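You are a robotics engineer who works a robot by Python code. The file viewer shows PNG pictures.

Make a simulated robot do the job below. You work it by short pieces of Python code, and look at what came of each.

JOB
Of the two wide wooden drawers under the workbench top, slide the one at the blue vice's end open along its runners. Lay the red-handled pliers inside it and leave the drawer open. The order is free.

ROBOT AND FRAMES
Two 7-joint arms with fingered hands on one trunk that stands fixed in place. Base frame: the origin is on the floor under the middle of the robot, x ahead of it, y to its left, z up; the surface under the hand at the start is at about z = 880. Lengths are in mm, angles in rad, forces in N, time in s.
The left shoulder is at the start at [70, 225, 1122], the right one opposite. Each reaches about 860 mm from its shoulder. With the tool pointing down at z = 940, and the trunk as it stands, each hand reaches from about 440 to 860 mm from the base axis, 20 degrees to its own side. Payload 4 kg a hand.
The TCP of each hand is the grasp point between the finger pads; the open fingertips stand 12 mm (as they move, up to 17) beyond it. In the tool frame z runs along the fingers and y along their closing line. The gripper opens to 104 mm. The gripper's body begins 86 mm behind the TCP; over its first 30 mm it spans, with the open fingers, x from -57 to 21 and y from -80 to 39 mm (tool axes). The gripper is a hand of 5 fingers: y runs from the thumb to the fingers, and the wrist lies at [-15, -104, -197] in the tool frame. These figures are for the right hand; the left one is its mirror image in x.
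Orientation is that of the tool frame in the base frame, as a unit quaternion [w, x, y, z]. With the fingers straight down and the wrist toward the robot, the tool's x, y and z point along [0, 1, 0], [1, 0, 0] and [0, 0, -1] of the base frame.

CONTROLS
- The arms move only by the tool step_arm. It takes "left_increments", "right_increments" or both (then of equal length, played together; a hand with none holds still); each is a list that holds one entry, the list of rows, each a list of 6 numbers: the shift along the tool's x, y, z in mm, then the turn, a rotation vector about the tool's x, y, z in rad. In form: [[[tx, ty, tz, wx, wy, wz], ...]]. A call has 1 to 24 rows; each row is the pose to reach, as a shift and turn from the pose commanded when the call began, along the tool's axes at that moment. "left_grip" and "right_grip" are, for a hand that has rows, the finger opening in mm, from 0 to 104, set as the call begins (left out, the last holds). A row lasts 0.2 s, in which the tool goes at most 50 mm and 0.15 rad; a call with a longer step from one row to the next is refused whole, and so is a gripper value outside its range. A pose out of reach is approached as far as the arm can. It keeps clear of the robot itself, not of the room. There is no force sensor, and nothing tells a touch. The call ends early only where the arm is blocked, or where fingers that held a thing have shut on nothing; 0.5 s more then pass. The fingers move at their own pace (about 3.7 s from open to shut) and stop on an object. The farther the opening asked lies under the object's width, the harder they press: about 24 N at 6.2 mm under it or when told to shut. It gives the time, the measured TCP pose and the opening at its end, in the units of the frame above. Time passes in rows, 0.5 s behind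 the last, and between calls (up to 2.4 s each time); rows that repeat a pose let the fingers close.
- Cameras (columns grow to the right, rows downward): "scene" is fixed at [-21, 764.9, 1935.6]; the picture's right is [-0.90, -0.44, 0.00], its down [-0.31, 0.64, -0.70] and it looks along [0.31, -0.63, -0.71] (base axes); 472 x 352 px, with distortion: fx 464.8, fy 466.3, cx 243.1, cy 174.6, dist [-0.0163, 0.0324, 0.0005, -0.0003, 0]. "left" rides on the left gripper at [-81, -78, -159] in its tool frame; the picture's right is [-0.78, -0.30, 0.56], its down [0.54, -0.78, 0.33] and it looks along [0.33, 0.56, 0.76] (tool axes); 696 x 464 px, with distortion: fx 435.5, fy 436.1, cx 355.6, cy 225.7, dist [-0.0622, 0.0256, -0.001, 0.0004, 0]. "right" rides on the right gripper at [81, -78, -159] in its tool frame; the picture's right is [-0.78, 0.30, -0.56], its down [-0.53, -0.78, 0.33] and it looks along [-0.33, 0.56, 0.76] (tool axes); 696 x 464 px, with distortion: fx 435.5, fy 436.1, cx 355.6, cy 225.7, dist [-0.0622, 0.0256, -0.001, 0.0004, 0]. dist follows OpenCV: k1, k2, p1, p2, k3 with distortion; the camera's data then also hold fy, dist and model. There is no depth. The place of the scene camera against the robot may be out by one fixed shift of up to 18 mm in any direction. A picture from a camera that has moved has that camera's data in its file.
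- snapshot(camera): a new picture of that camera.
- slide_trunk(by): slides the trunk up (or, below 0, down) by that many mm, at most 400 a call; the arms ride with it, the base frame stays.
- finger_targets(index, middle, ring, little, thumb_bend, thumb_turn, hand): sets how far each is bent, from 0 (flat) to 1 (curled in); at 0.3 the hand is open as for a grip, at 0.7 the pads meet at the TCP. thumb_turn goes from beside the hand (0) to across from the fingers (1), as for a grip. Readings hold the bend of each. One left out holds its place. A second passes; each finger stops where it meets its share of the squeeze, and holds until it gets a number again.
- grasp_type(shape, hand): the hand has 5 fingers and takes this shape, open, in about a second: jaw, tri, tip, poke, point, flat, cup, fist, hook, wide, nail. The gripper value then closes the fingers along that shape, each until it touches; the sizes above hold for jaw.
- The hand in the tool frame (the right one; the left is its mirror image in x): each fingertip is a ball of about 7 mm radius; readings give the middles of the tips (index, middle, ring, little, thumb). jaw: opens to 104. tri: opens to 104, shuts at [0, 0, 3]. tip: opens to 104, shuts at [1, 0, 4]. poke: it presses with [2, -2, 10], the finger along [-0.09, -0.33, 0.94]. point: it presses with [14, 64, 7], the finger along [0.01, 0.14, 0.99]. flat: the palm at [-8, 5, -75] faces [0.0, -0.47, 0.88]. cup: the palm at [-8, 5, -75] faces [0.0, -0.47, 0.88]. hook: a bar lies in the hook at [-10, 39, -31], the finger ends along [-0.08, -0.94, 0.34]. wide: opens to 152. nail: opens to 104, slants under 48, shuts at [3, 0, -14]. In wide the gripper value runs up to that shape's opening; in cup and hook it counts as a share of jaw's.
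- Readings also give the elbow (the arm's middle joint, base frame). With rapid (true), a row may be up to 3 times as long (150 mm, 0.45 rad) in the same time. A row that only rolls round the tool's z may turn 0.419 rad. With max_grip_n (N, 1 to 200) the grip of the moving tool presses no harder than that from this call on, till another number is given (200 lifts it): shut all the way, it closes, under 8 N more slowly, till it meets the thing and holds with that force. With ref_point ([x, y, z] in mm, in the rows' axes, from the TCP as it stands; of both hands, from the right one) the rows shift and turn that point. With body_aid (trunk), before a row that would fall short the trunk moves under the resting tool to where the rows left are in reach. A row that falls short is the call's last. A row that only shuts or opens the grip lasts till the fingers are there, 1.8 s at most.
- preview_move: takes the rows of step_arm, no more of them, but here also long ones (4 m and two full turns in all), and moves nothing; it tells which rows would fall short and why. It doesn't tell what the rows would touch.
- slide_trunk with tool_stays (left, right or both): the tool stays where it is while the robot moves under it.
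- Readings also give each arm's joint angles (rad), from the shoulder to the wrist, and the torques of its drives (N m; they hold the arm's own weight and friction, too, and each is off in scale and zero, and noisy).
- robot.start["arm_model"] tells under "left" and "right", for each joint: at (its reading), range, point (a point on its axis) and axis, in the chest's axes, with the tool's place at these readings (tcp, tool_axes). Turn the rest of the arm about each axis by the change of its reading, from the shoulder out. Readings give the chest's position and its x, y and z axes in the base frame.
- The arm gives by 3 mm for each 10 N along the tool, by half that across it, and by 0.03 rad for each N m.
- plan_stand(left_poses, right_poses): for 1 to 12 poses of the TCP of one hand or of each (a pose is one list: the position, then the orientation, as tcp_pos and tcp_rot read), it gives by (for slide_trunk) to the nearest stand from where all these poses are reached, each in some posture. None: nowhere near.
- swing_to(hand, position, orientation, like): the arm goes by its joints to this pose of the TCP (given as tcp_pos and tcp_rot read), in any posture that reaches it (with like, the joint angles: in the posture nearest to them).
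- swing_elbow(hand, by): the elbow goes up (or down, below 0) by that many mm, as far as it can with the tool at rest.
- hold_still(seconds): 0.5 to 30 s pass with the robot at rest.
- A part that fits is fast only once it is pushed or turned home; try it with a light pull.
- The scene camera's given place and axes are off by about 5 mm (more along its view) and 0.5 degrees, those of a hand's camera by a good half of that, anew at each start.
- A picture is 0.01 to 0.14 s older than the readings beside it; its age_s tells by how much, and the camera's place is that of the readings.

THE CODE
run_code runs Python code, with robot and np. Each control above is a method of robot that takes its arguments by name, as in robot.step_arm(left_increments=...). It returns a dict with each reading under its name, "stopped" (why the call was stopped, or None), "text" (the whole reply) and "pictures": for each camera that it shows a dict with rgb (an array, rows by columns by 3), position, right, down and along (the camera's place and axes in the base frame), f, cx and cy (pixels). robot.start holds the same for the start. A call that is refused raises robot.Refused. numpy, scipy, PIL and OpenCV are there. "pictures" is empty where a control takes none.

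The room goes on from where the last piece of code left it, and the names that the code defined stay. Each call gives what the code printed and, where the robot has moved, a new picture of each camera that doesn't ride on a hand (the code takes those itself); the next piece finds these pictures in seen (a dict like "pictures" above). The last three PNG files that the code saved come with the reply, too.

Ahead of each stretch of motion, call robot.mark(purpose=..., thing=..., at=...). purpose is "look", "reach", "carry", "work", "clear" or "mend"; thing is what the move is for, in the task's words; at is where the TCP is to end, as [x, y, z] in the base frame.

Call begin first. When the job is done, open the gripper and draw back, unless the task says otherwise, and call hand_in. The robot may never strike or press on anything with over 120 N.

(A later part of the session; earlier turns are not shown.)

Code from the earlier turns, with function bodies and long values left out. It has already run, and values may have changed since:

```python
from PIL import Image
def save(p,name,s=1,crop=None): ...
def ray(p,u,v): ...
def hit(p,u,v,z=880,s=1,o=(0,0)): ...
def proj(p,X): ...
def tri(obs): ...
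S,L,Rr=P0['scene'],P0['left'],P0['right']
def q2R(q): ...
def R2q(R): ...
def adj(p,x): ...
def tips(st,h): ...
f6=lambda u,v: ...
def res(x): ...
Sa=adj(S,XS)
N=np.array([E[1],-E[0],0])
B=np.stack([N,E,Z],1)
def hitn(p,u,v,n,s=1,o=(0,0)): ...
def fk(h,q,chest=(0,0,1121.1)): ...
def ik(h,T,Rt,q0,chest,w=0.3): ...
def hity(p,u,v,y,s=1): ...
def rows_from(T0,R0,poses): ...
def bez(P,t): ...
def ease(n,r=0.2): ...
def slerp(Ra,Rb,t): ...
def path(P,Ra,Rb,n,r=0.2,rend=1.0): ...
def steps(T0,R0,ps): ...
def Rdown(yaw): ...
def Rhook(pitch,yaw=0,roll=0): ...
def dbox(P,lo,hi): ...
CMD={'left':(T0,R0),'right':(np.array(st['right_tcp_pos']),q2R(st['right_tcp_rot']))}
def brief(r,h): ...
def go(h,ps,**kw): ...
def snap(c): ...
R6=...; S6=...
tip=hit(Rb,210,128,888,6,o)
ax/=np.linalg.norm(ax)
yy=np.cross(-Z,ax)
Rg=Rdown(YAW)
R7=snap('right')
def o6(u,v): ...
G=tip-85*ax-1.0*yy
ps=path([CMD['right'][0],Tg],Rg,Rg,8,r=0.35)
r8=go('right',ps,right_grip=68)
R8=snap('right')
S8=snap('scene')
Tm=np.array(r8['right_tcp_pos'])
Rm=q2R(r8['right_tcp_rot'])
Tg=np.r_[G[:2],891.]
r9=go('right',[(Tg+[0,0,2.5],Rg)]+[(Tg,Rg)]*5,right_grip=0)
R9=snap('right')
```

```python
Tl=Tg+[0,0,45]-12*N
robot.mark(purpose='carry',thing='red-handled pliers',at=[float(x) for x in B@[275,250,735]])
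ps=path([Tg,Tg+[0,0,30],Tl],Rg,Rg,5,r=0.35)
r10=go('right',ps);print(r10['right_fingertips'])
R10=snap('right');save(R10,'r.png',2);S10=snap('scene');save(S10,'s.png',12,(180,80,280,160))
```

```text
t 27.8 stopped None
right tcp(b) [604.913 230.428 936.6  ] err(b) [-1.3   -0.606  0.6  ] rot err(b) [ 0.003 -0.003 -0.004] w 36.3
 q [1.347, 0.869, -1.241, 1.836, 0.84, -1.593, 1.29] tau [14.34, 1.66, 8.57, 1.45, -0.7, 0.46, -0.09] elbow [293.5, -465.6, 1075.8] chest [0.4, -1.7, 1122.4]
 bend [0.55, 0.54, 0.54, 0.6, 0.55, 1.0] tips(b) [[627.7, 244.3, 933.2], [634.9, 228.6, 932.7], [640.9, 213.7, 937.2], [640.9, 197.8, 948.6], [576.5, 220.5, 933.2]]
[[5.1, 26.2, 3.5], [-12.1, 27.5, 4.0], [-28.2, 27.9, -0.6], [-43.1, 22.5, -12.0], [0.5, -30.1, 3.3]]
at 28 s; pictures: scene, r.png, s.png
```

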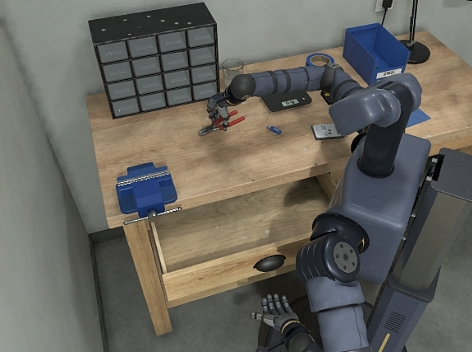

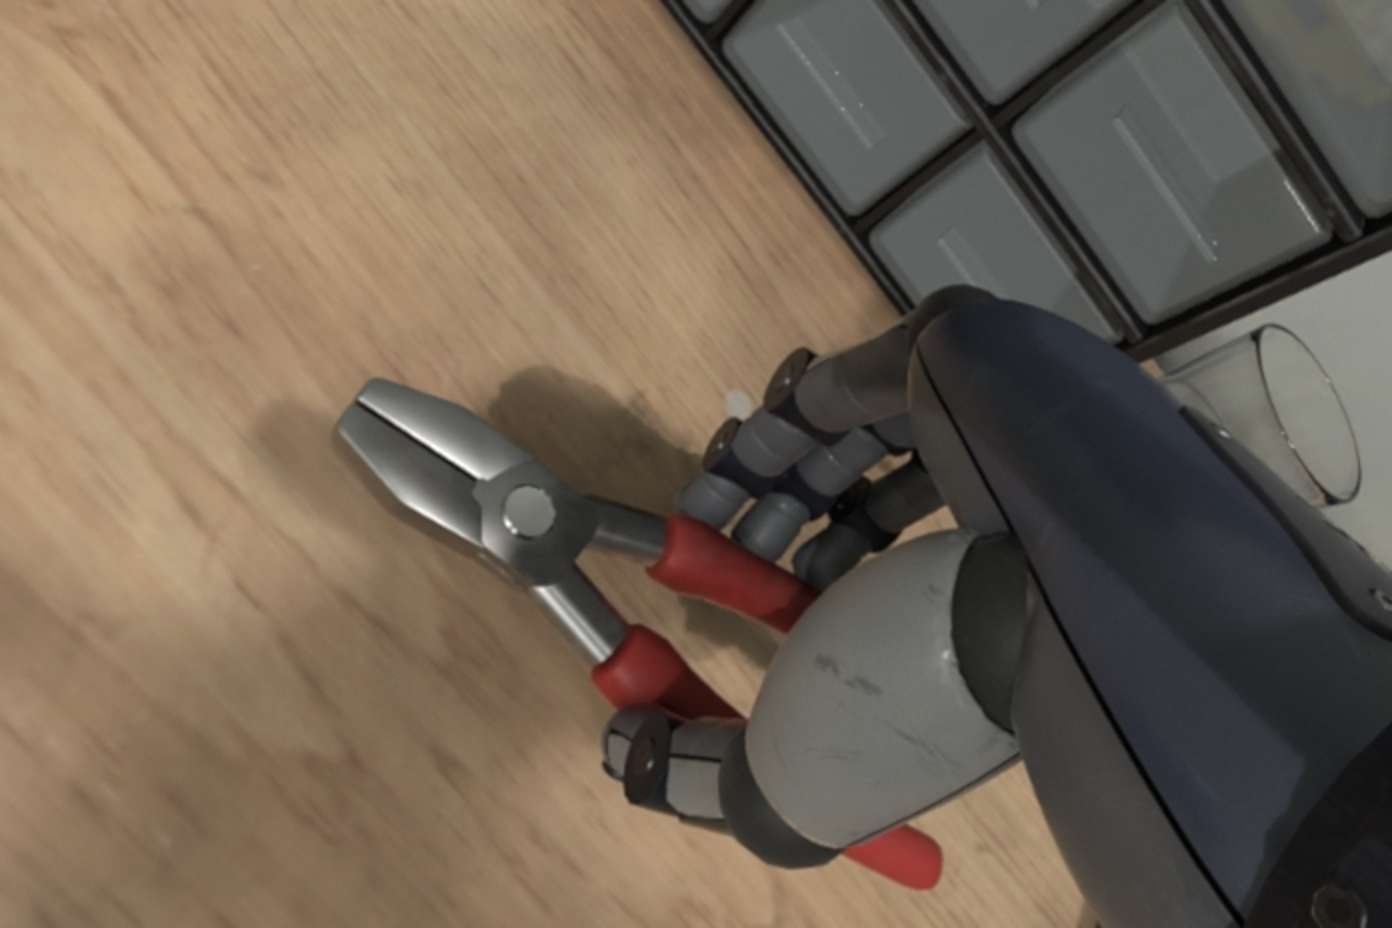

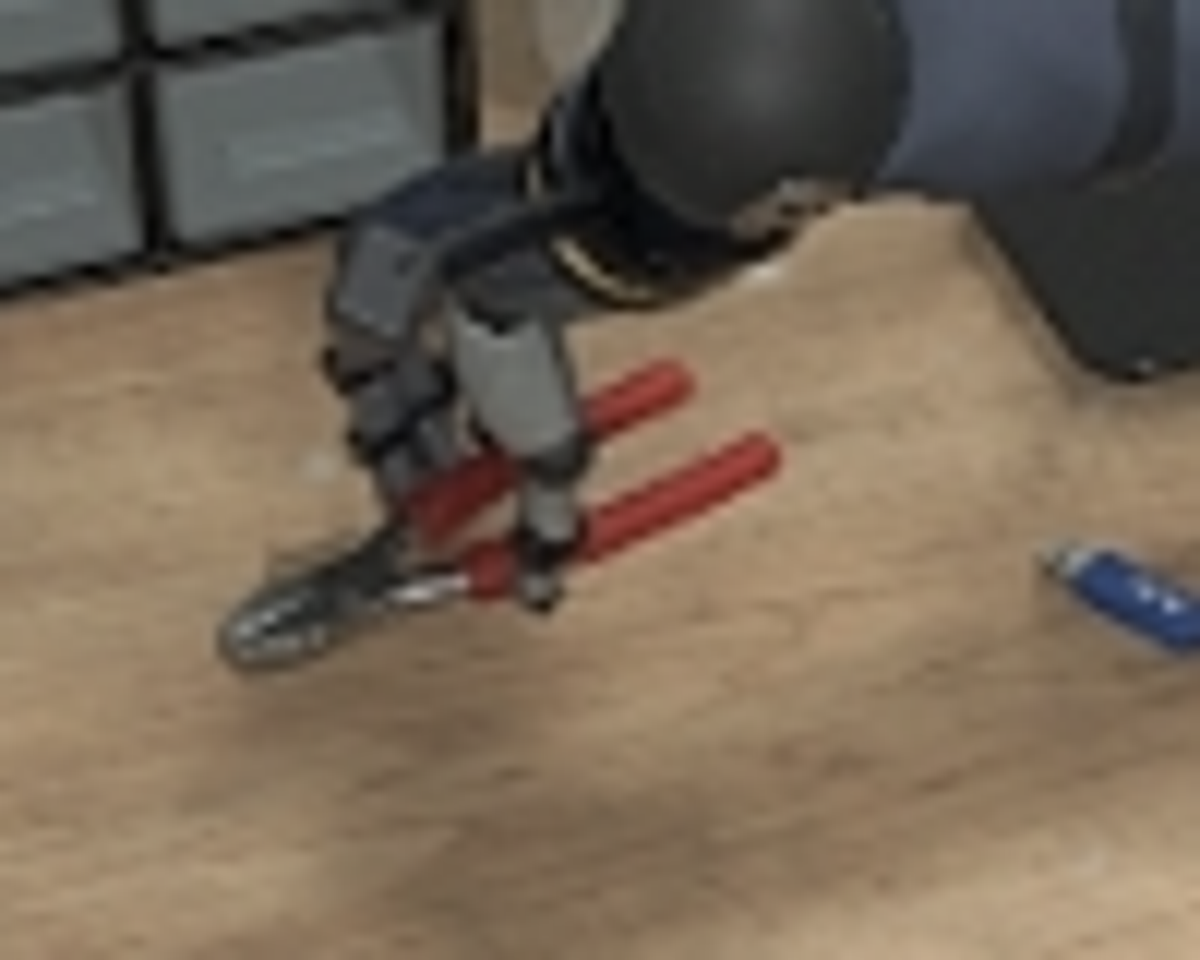

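```python
print('inner front',hit(Sa,700,766,826,3)@B,'outer',hit(Sa,700,778,826,3)@B)
def poly(pts,Ra,Rb,n,r=0.2,rend=1.0):
    pts=np.array(pts);d=np.r_[0,np.cumsum(np.linalg.norm(np.diff(pts,axis=0),axis=1))];d/=d[-1]
    return [(np.array([np.interp(t,d,pts[:,k]) for k in range(3)]),slerp(Ra,Rb,min(1,t/rend))) for t in ease(n,r)]
Rp=Rdown(0.58)
pts=[bez([CMD['right'][0],B@[570,233,950],B@[450,242,950],B@[350,248,940]],t) for t in np.linspace(0,1,20)]+[bez([B@[350,248,940],B@[268,250,932],B@[268,250,865]],t) for t in np.linspace(0,1,20)[1:]]+[B@[269,250,820]]
ps=poly(pts,Rg,Rp,20,r=0.25,rend=0.75)
print(steps(*CMD['right'],ps))
held=np.array([[-86,28,14],[-86,-28,14],[86,0,14],[-58,50,-40],[-45,35,0],[-30,40,11]])
print([round(dbox((held@R.T+T)@B,[366,-500,832],[900,650,883])) for T,R in ps])
t=robot.preview_move(right_increments=[rows_from(*CMD['right'],ps)])['text'];print(t)
if t.startswith('every'):
    robot.mark(purpose='carry',thing='red-handled pliers',at=[float(x) for x in B@[278,250,735]])
    r11=go('right',ps);print(r11['right_fingertips'])
    R11=snap('right');save(R11,'r.png',2);S11=snap('scene');save(S11,'s.png',3)
```

```text
inner front [164.001 327.88  826.   ] outer [151.308 332.028 826.   ]
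(np.float64(26.719982983254024), 0.01850032884058963)
[41, 43, 46, 48, 49, 50, 50, 49, 48, 47, 45, 42, 36, 23, 20, 27, 26, 24, 24, 23]
every row is in reach
right fingertips at the last pose, as now bent (base frame): [[394.0, -12.0, 816.0], [391.0, -29.0, 816.0], [389.0, -44.0, 820.0], [380.0, -58.0, 832.0], [338.0, -5.0, 817.0]]
t 32.3 stopped None
right tcp(b) [267.444 250.498 820.1  ] err(b) [-1.556  0.498  0.1  ] rot err(b) [-0.    -0.002  0.   ] w 36.1
 q [1.567, 0.182, -1.957, 2.258, 0.85, -1.733, 2.347] tau [12.54, 0.68, 6.24, 2.18, -0.59, -0.72, -0.04] elbow [399.4, -267.8, 1111.6] chest [-0.3, 0.4, 1120.1]
 bend [0.55, 0.54, 0.54, 0.6, 0.55, 1.0] tips(b) [[286.6, 269.1, 816.6], [295.9, 256.8, 816.3], [306.7, 243.5, 820.3], [309.9, 226.8, 832.2], [242.0, 234.3, 817.2]]
[[5.1, 26.2, 3.5], [-10.3, 27.3, 3.9], [-27.4, 29.0, -0.1], [-43.1, 22.5, -12.0], [0.4, -30.2, 2.9]]
at 32 s; pictures: scene, r.png, s.png
```

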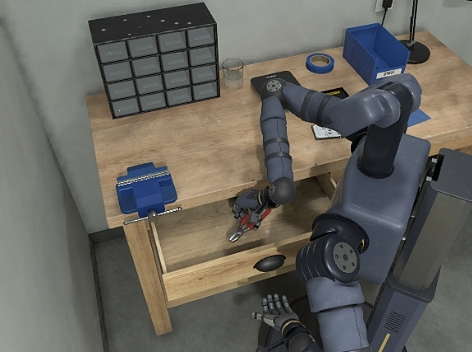

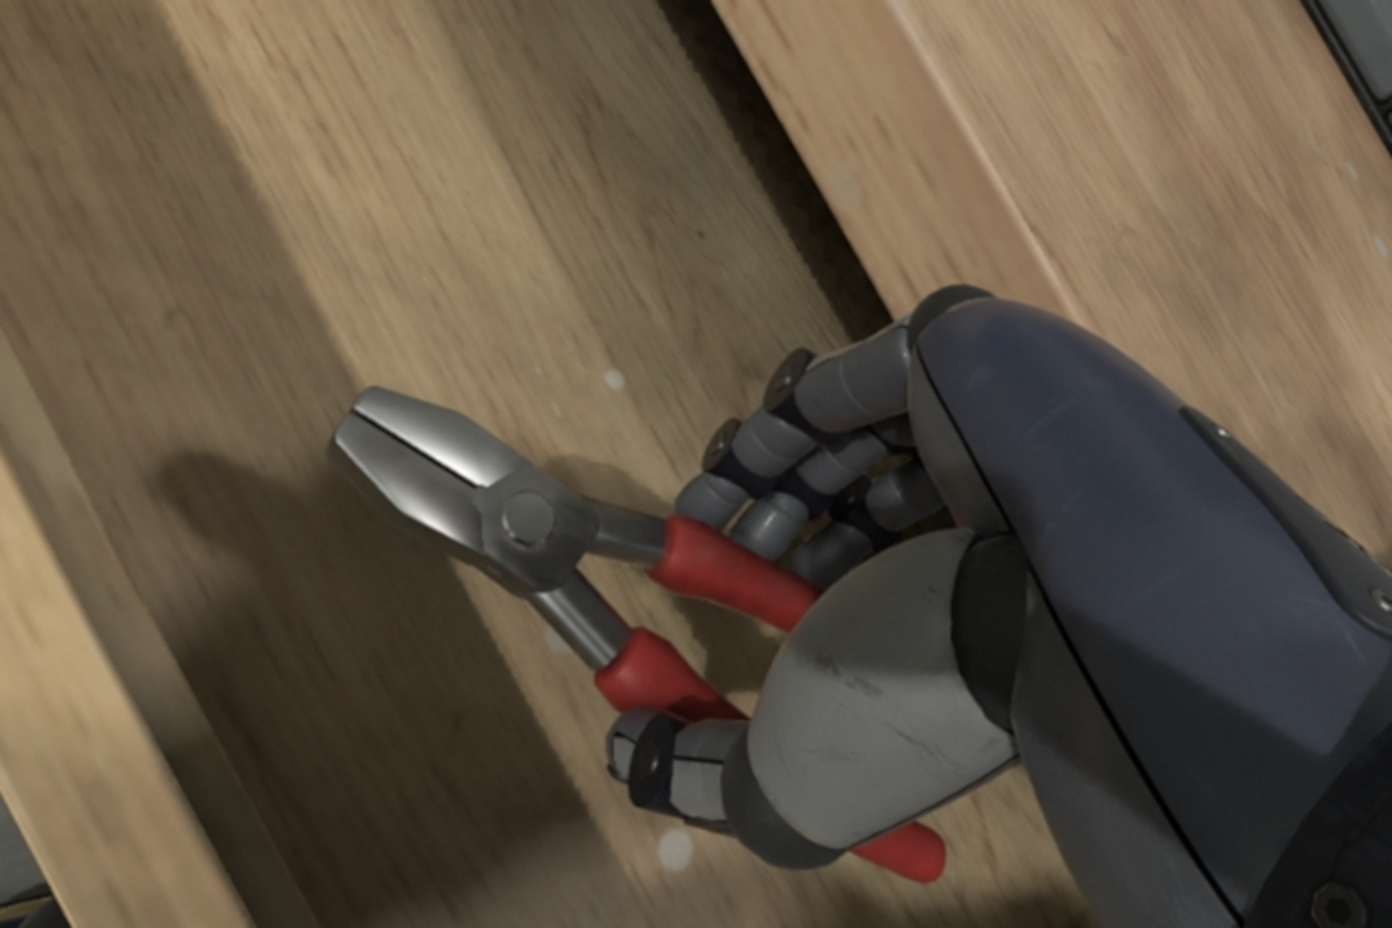

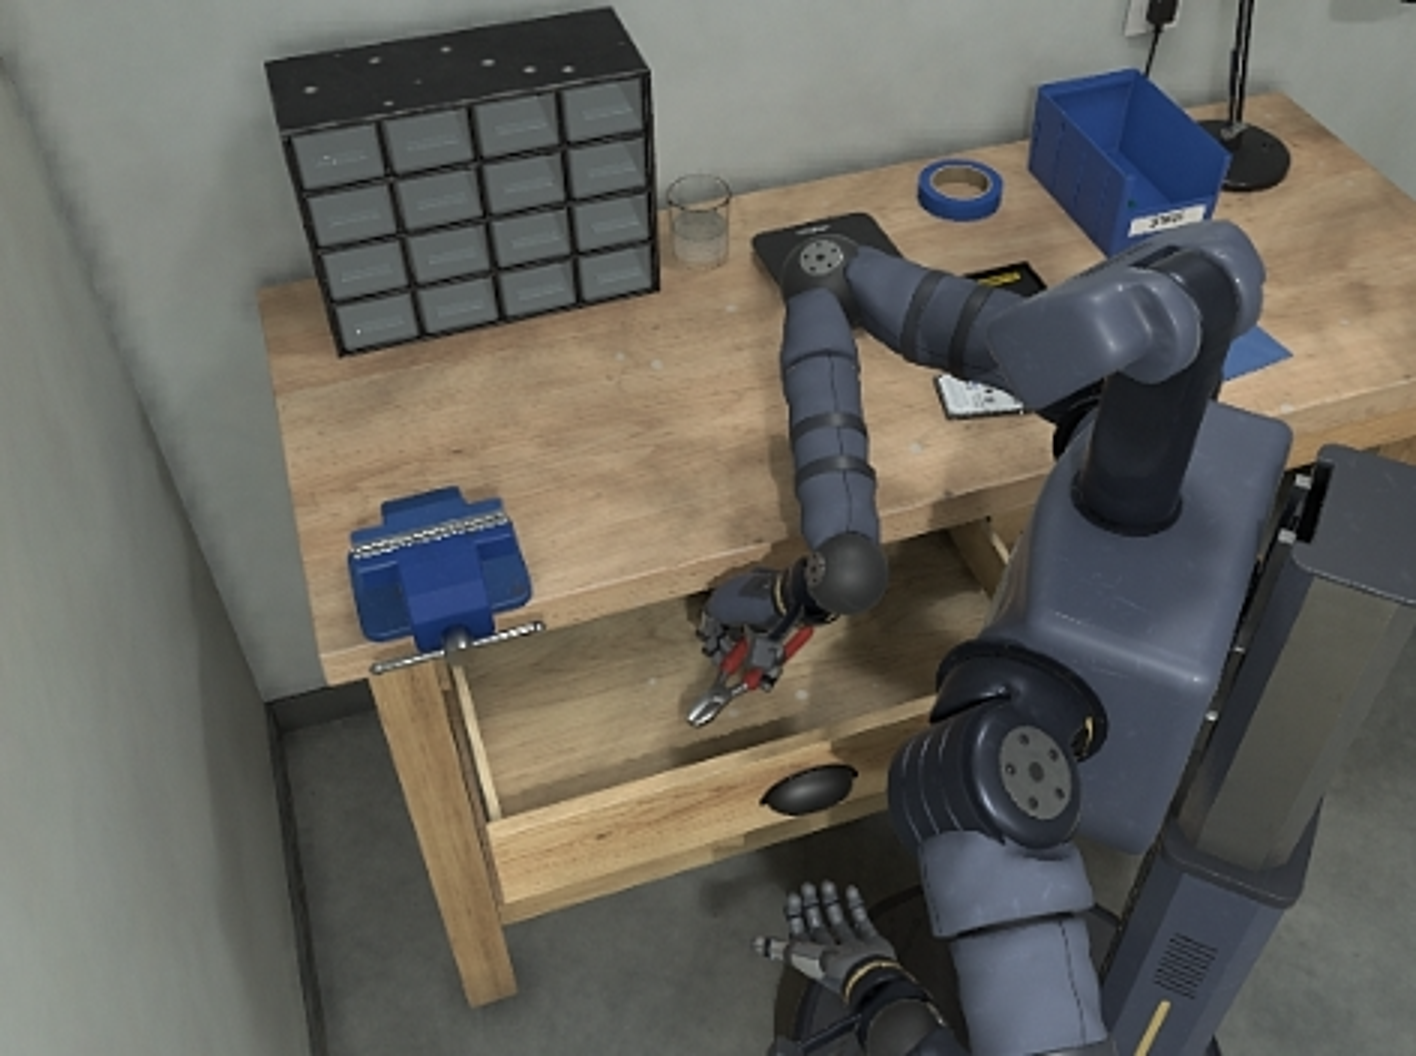

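```python
def cent(p,u,v,s,r):
    u=(u+.5)/s-.5;v=(v+.5)/s-.5;u0,v0=int(round(u)),int(round(v))
    a=p['rgb'][v0-r:v0+r+1,u0-r:u0+r+1,2].astype(float);w=a-np.median(a);w=np.maximum(0,w-0.4*w.max())
    yy_,xx_=np.mgrid[-r:r+1,-r:r+1];return u0+(w*xx_).sum()/w.sum(),v0+(w*yy_).sum()/w.sum()
for a,b in [((653,681),(614,379)),((801,694),(676,850))]:
    X,er=tri([(Sa,*cent(S6,*a,3,4),1),(R11,*cent(R11,*b,2,16),1)]);print(X@B,er)
for a,b in [((620,356),(610,490)),((656,364),(629,608))]:
    X,er=tri([(Sa,*cent(S11,*a,3,4),1),(R7,*cent(R7,*b,2,14),1)]);print('top',X@B,er)
print('front inner top',hit(R11,130,700,826,2)@B,'outer',hit(R11,45,880,826,2)@B)
ni=hit(R11,130,700,826,2)@N
print('floor at front',hitn(R11,205,722,ni,2),hitn(R11,20,370,ni,2))
print('bench edge',hit(R11,985,160,881,2)@B)
```

```text
[350.245 324.008 724.604] [0.4, 0.4]
[281.248 177.808 724.399] [0.7, 0.7]
top [709.186 248.531 877.794] [0.2, 0.2]
top [679.682 212.293 879.342] [0.2, 0.2]
front inner top [167.535 288.113 826.   ] outer [149.839 271.598 826.   ]
floor at front [167.535 278.181 889.039] [167.535 314.208 888.383]
bench edge [361.773 309.705 881.   ]
at 32 s; pictures: none, as the robot has not moved
```

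```python
Tq=B@[275,250,737]
robot.mark(purpose='carry',thing='red-handled pliers',at=[float(x) for x in Tq])
ps=path([CMD['right'][0],B@[269,250,775],Tq],Rp,Rp,8,r=0.4)
r12=go('right',ps);print(r12['right_fingertips'])
R12=snap('right');save(R12,'r.png',2);S12=snap('scene');save(S12,'s.png',10,(200,160,320,280))
```

```text
t 34.1 stopped None
right tcp(b) [274.865 249.68  736.8  ] err(b) [-0.135 -0.32  -0.2  ] rot err(b) [-0.002 -0.002 -0.003] w 36.1
 q [1.375, 0.19, -2.091, 2.124, 0.611, -1.665, 2.337] tau [12.41, -0.29, 6.35, 3.32, -0.62, -0.78, -0.08] elbow [389.4, -267.7, 1049.1] chest [0.1, -0.0, 1122.1]
 bend [0.55, 0.54, 0.54, 0.6, 0.55, 1.0] tips(b) [[294.0, 268.2, 733.3], [303.4, 255.9, 732.9], [314.1, 242.6, 737.0], [317.2, 225.9, 748.9], [249.3, 233.5, 733.9]]
[[5.1, 26.2, 3.5], [-10.3, 27.3, 3.9], [-27.4, 29.0, -0.1], [-43.1, 22.5, -12.0], [0.4, -30.2, 2.9]]
at 34 s; pictures: scene, r.png, s.png
```

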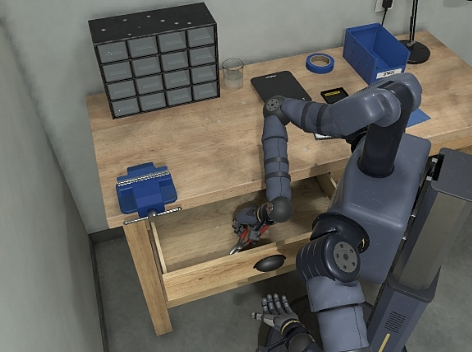

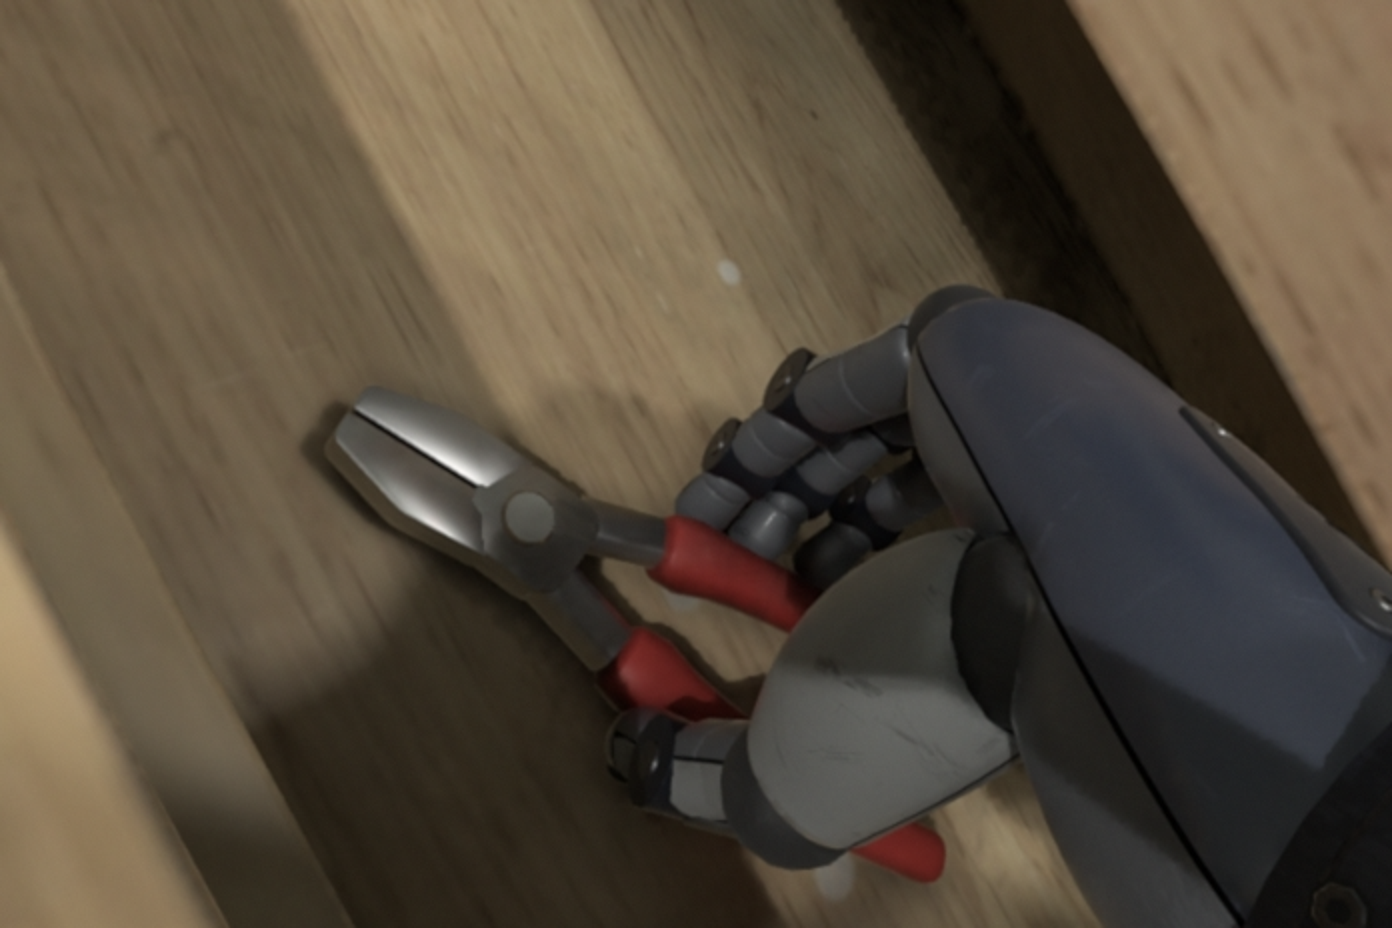

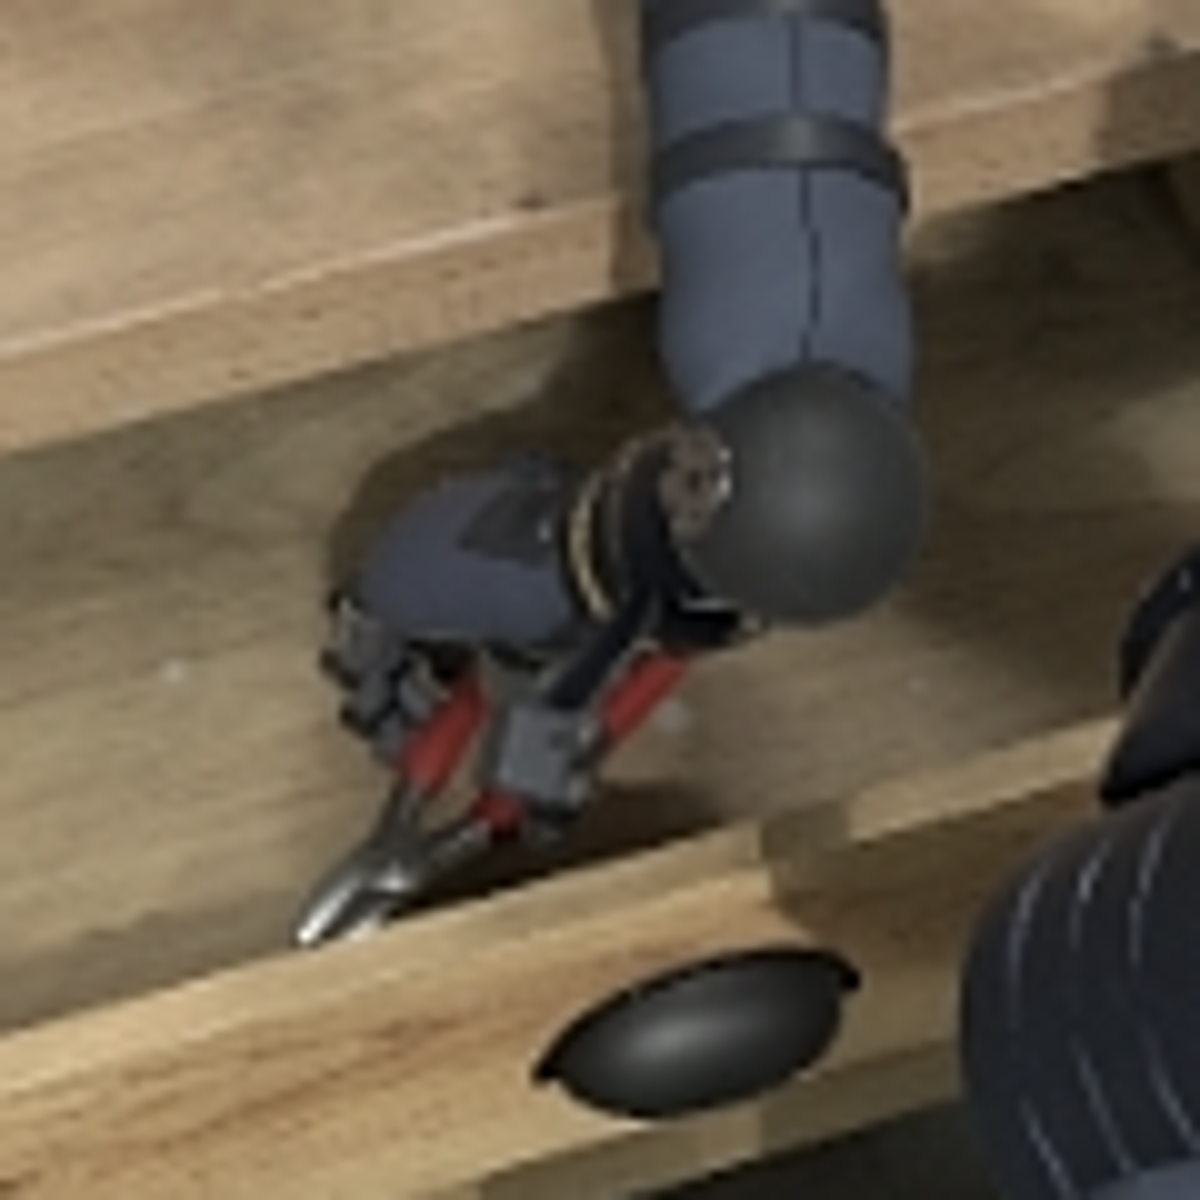

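```python
for a,b in [((614,379),(729,272)),((701,234),(813,115)),((176,317),(168,138)),((676,850),(835,877))]:
    X,er=tri([(R11,*a,2),(R12,*b,2)]);print(X@B,er)
print(R11['position']@B,R12['position']@B)
```

```text
[348.695 323.596 726.66 ] [0.1, 0.1]
[429.746 368.482 723.575] [0.1, 0.1]
[224.611 386.438 727.838] [0.3, 0.3]
[281.475 177.654 723.701] [0.1, 0.1]
[157.481 275.347 979.1  ] [165.894 275.09  895.9  ]
at 34 s; pictures: none, as the robot has not moved
```

```python
Tq=B@[275,250,733.5]
robot.mark(purpose='carry',thing='red-handled pliers',at=[float(x) for x in Tq])
r13=go('right',[(Tq,Rp)]);print(r13['right_fingertips'])
R13=snap('right');save(R13,'r0.png',2)
robot.mark(purpose='clear',thing='red-handled pliers',at=[float(x) for x in Tq])
r14=go('right',[(Tq,Rp)],right_grip=68);print(r14['right_fingertips'])
R14=snap('right');save(R14,'r.png',2)
```

```text
t 34.6 stopped None
right tcp(b) [275.72  250.948 735.   ] err(b) [0.72  0.948 1.5  ] rot err(b) [-0.002 -0.002  0.   ] w 36.1
 q [1.37, 0.188, -2.096, 2.117, 0.604, -1.662, 2.337] tau [12.05, -0.61, 6.07, 3.45, -0.5, -0.68, -0.09] elbow [388.8, -267.4, 1045.3] chest [-0.0, 0.2, 1122.1]
 bend [0.55, 0.54, 0.54, 0.6, 0.55, 1.0] tips(b) [[294.8, 269.6, 731.5], [304.2, 257.3, 731.1], [315.0, 243.9, 735.2], [318.1, 227.3, 747.1], [250.2, 234.7, 732.1]]
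[[5.1, 26.2, 3.5], [-10.3, 27.3, 3.9], [-27.4, 29.0, -0.1], [-43.1, 22.5, -12.0], [0.4, -30.2, 2.9]]
t 36.0 stopped None
right tcp(b) [275.65  251.019 734.8  ] err(b) [0.65  1.019 1.3  ] rot err(b) [-0.002 -0.002  0.   ] w 69.8
 q [1.37, 0.188, -2.096, 2.117, 0.604, -1.662, 2.337] tau [11.82, -0.38, 5.64, 3.5, -0.43, -0.6, -0.09] elbow [388.8, -267.4, 1045.3] chest [-0.1, 0.3, 1122.1]
 bend [0.44, 0.44, 0.44, 0.44, 0.43, 0.99] tips(b) [[305.9, 279.0, 730.5], [315.9, 263.9, 730.6], [326.8, 250.2, 734.8], [335.0, 238.2, 748.2], [240.0, 227.7, 731.4]]
[[6.8, 40.6, 4.3], [-11.3, 40.7, 4.2], [-28.7, 42.3, 0.1], [-43.3, 42.6, -13.3], [0.0, -42.6, 3.4]]
at 36 s; pictures: scene, r0.png, r.png
```

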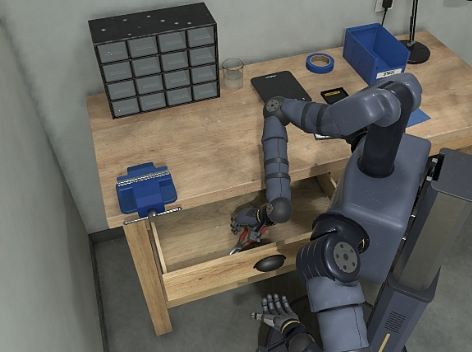

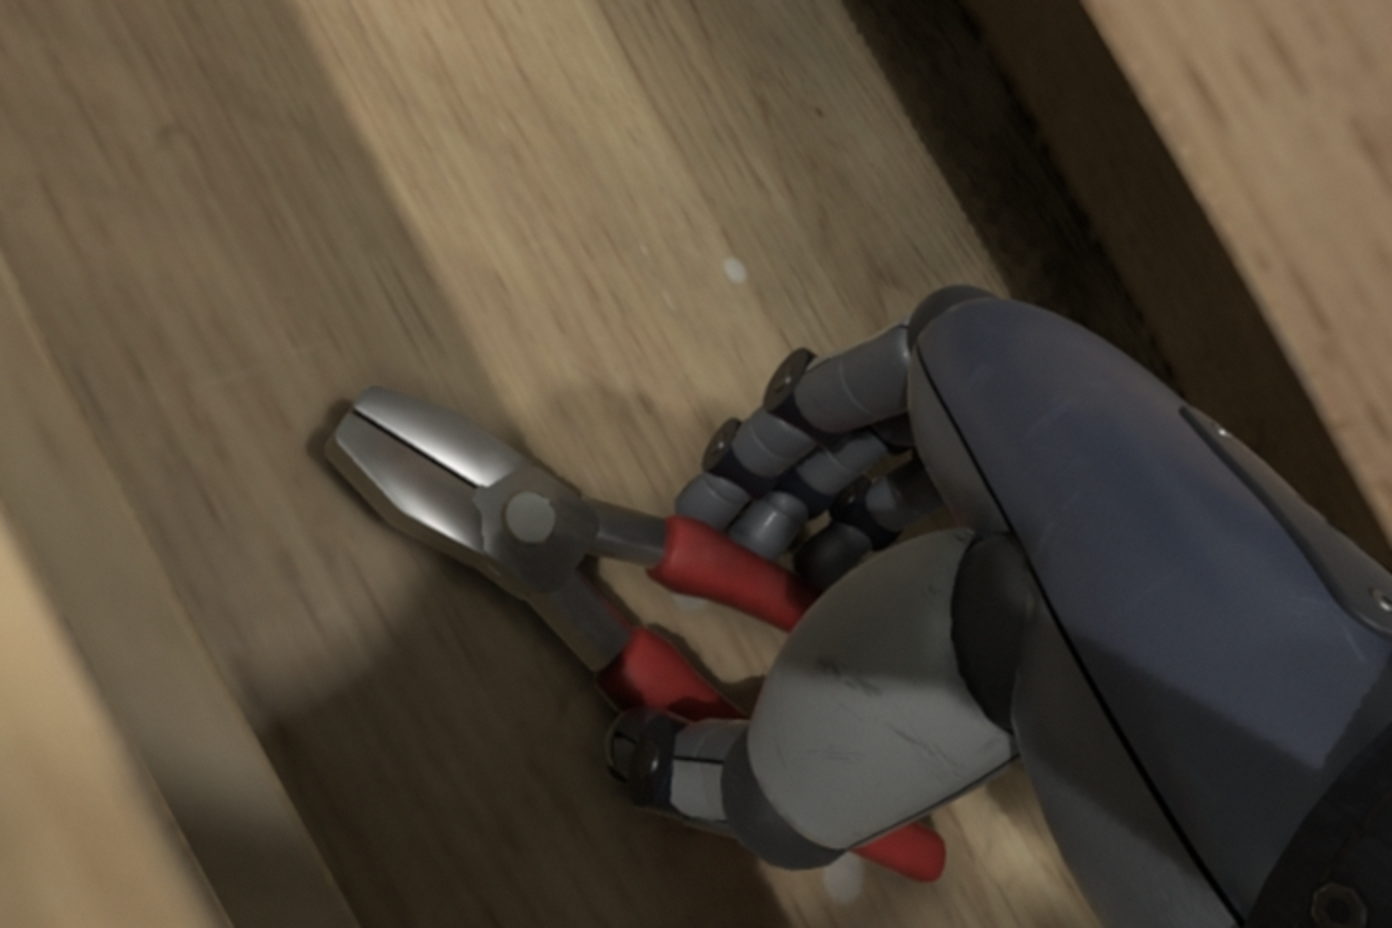

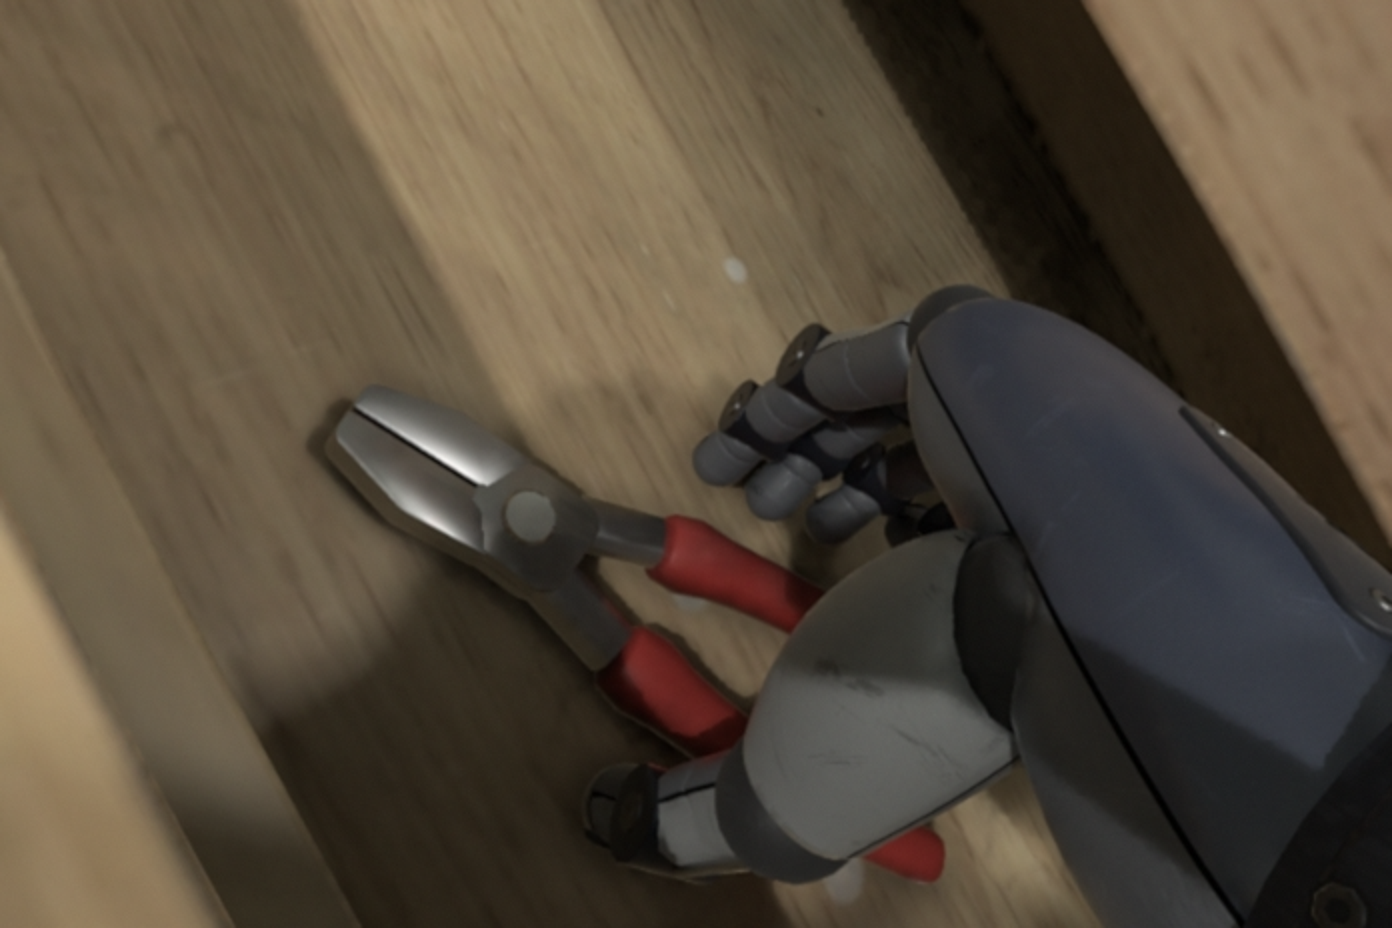

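```python
pts=[CMD['right'][0],B@[274,250,760],B@[263,250,805],B@[262,250,890]]+[bez([B@[262,250,890],B@[262,250,950],B@[330,250,975]],t) for t in np.linspace(0,1,12)[1:]]
ps=poly(pts,Rp,Rp,12,r=0.3)
t=robot.preview_move(right_increments=[rows_from(*CMD['right'],ps)])['text'];print(t)
if t.startswith('every'):
    robot.mark(purpose='clear',thing='red-handled pliers',at=[float(x) for x in ps[-1][0]])
    r15=go('right',ps)
    R15=snap('right');save(R15,'r.png',2);S15=snap('scene');save(S15,'s.png',3)
    print('front',hit(Sa,700,778,826,3)@B)
    d=np.abs(S15['rgb'].astype(int)-S['rgb']).max(2);d2=np.abs(S15['rgb'].astype(int)-S6['rgb']).max(2)
    Image.fromarray(np.clip(np.hstack([d,d2])*3,0,255).astype('uint8')).resize((472*4,352*2)).save('d.png')
```

```text
every row is in reach
right fingertips at the last pose, as now bent (base frame): [[452.0, -57.0, 971.0], [448.0, -73.0, 971.0], [446.0, -90.0, 975.0], [444.0, -105.0, 988.0], [368.0, -46.0, 972.0]]
t 38.9 stopped None
right tcp(b) [330.028 251.22  973.4  ] err(b) [ 0.028  1.22  -1.6  ] rot err(b) [-0.002 -0.002  0.   ] w 69.2
 q [1.937, 0.443, -1.714, 2.299, 1.253, -1.66, 2.04] tau [11.53, 0.15, 5.58, -2.25, -0.6, -0.39, -0.09] elbow [358.1, -347.8, 1228.5] chest [-0.5, -0.3, 1120.0]
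 bend [0.44, 0.44, 0.44, 0.44, 0.43, 0.99] tips(b) [[360.3, 279.2, 969.1], [370.3, 264.1, 969.2], [381.1, 250.4, 973.4], [389.4, 238.4, 986.8], [294.7, 228.4, 969.8]]
front [151.308 332.028 826.   ]
at 39 s; pictures: scene, r.png, s.png, d.png
```

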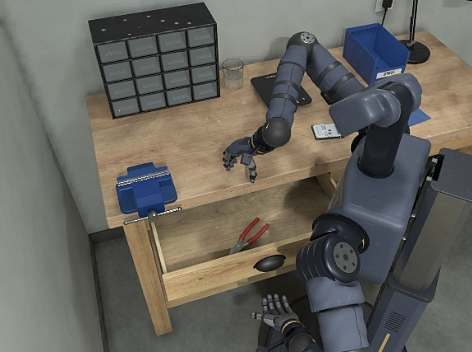

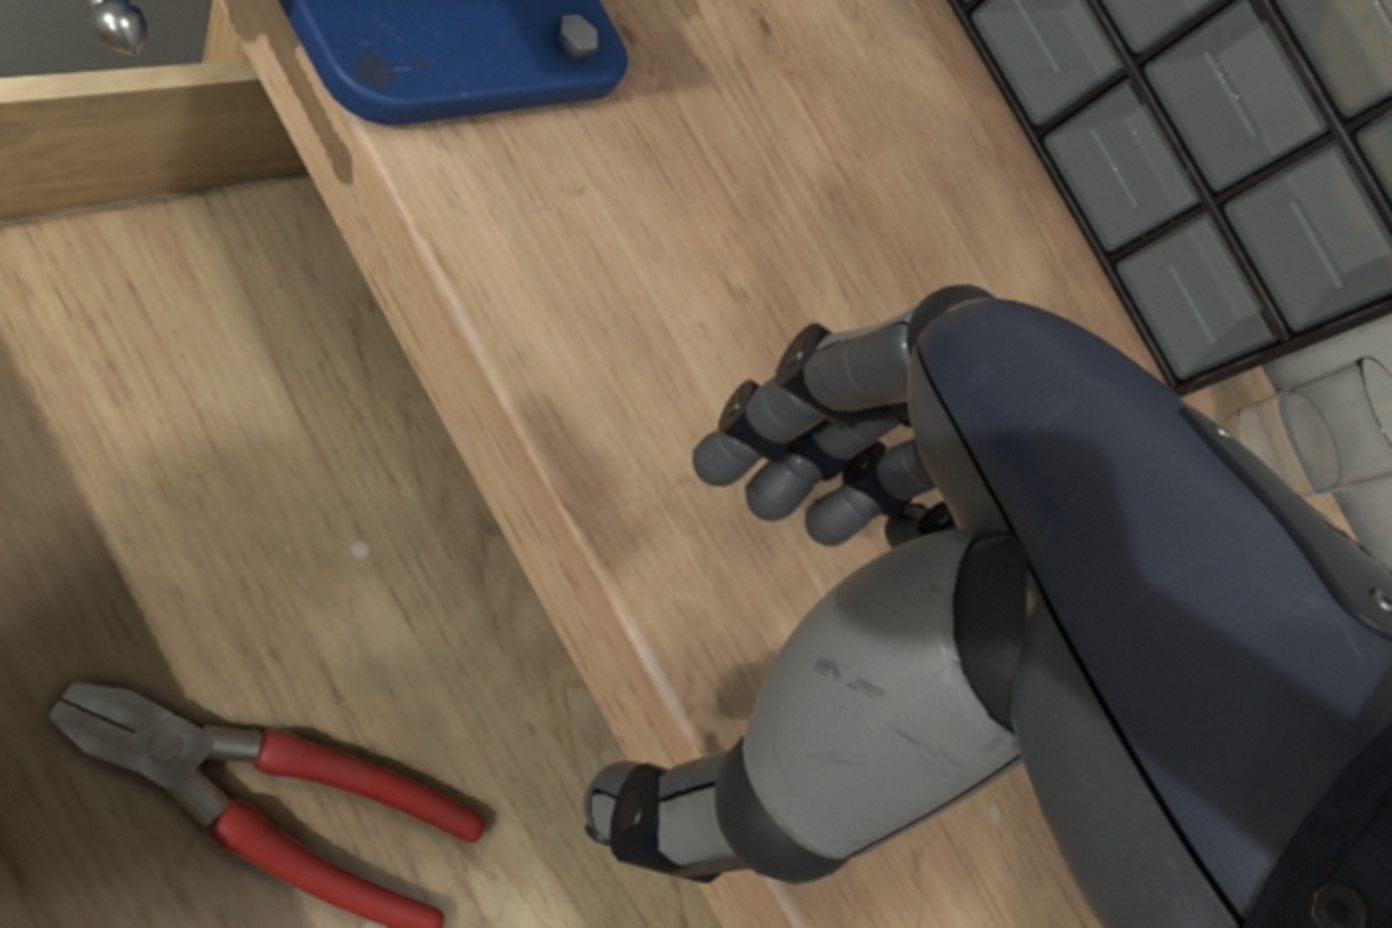

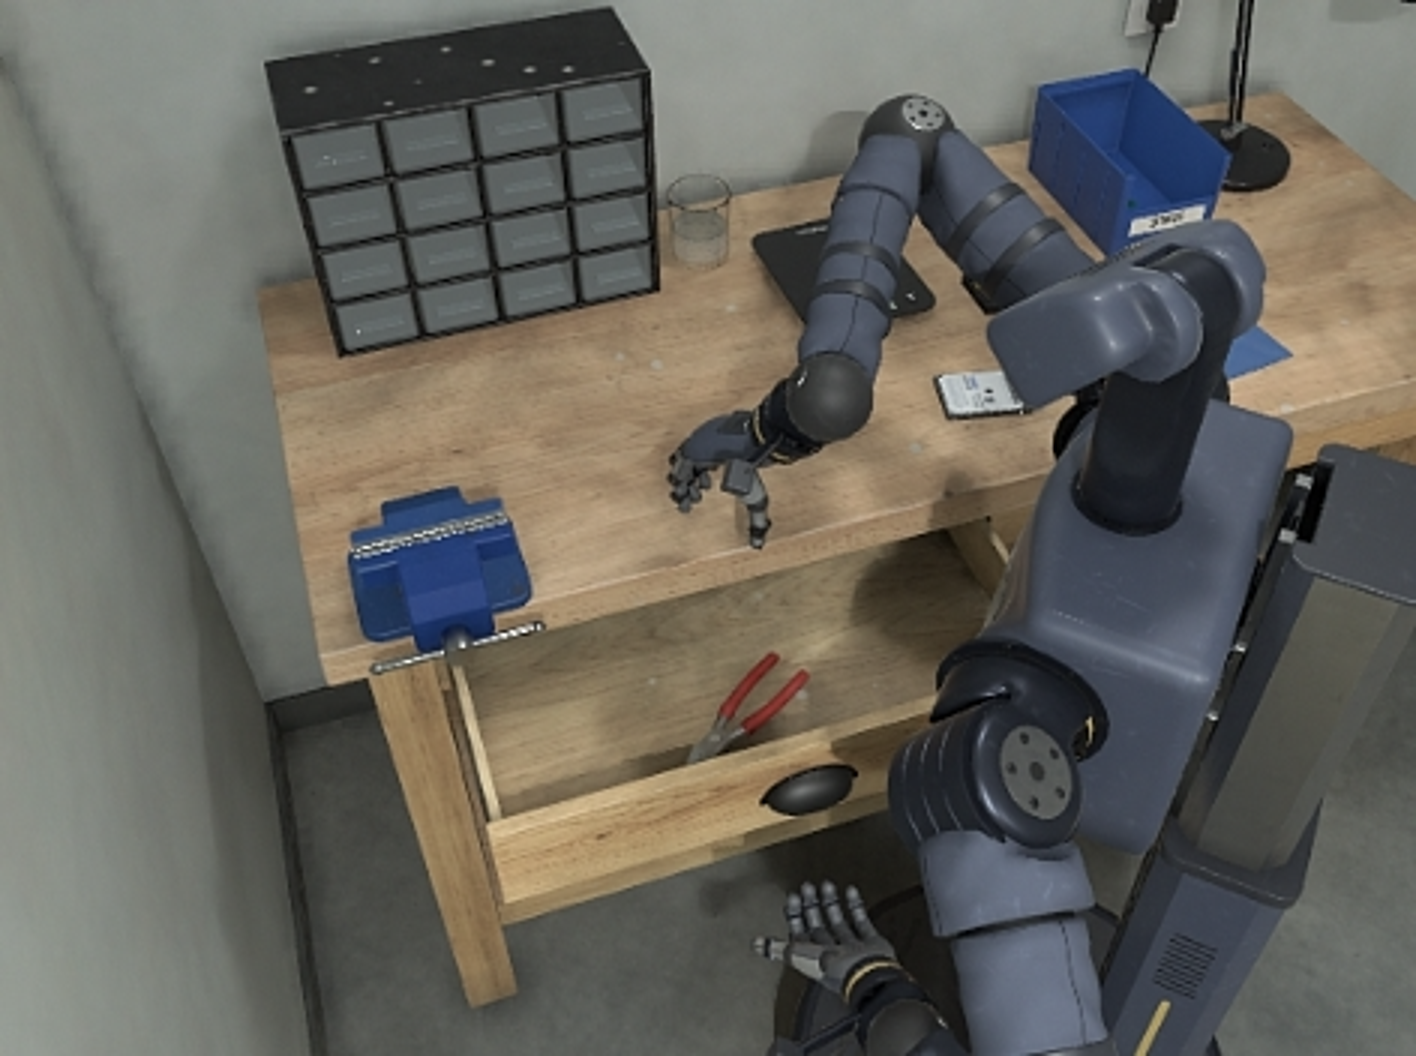

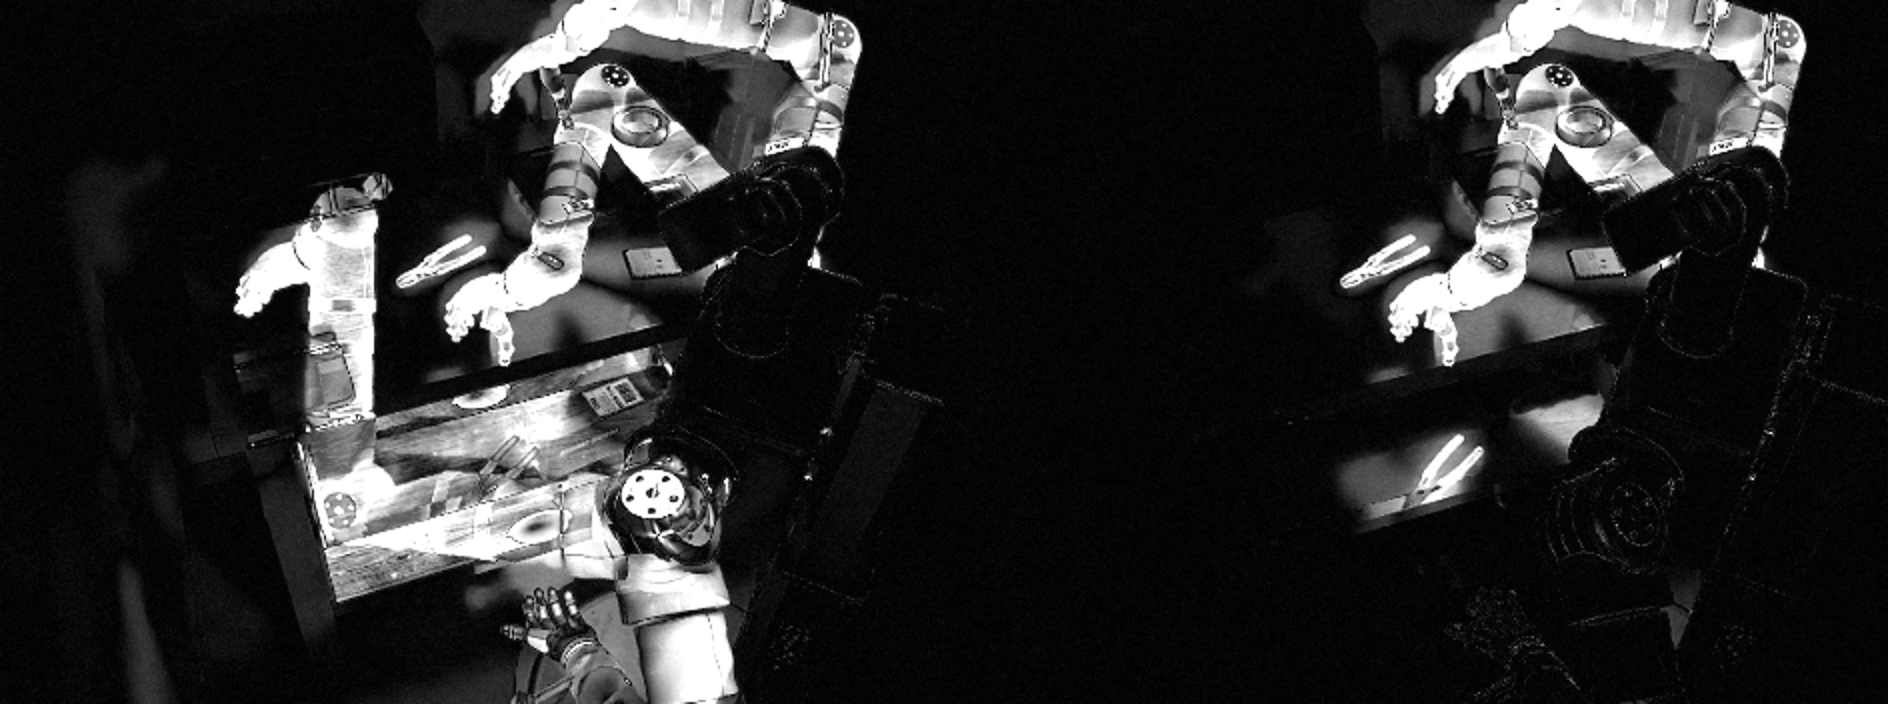

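Request:
hand_in()

```text
Handed in.
```

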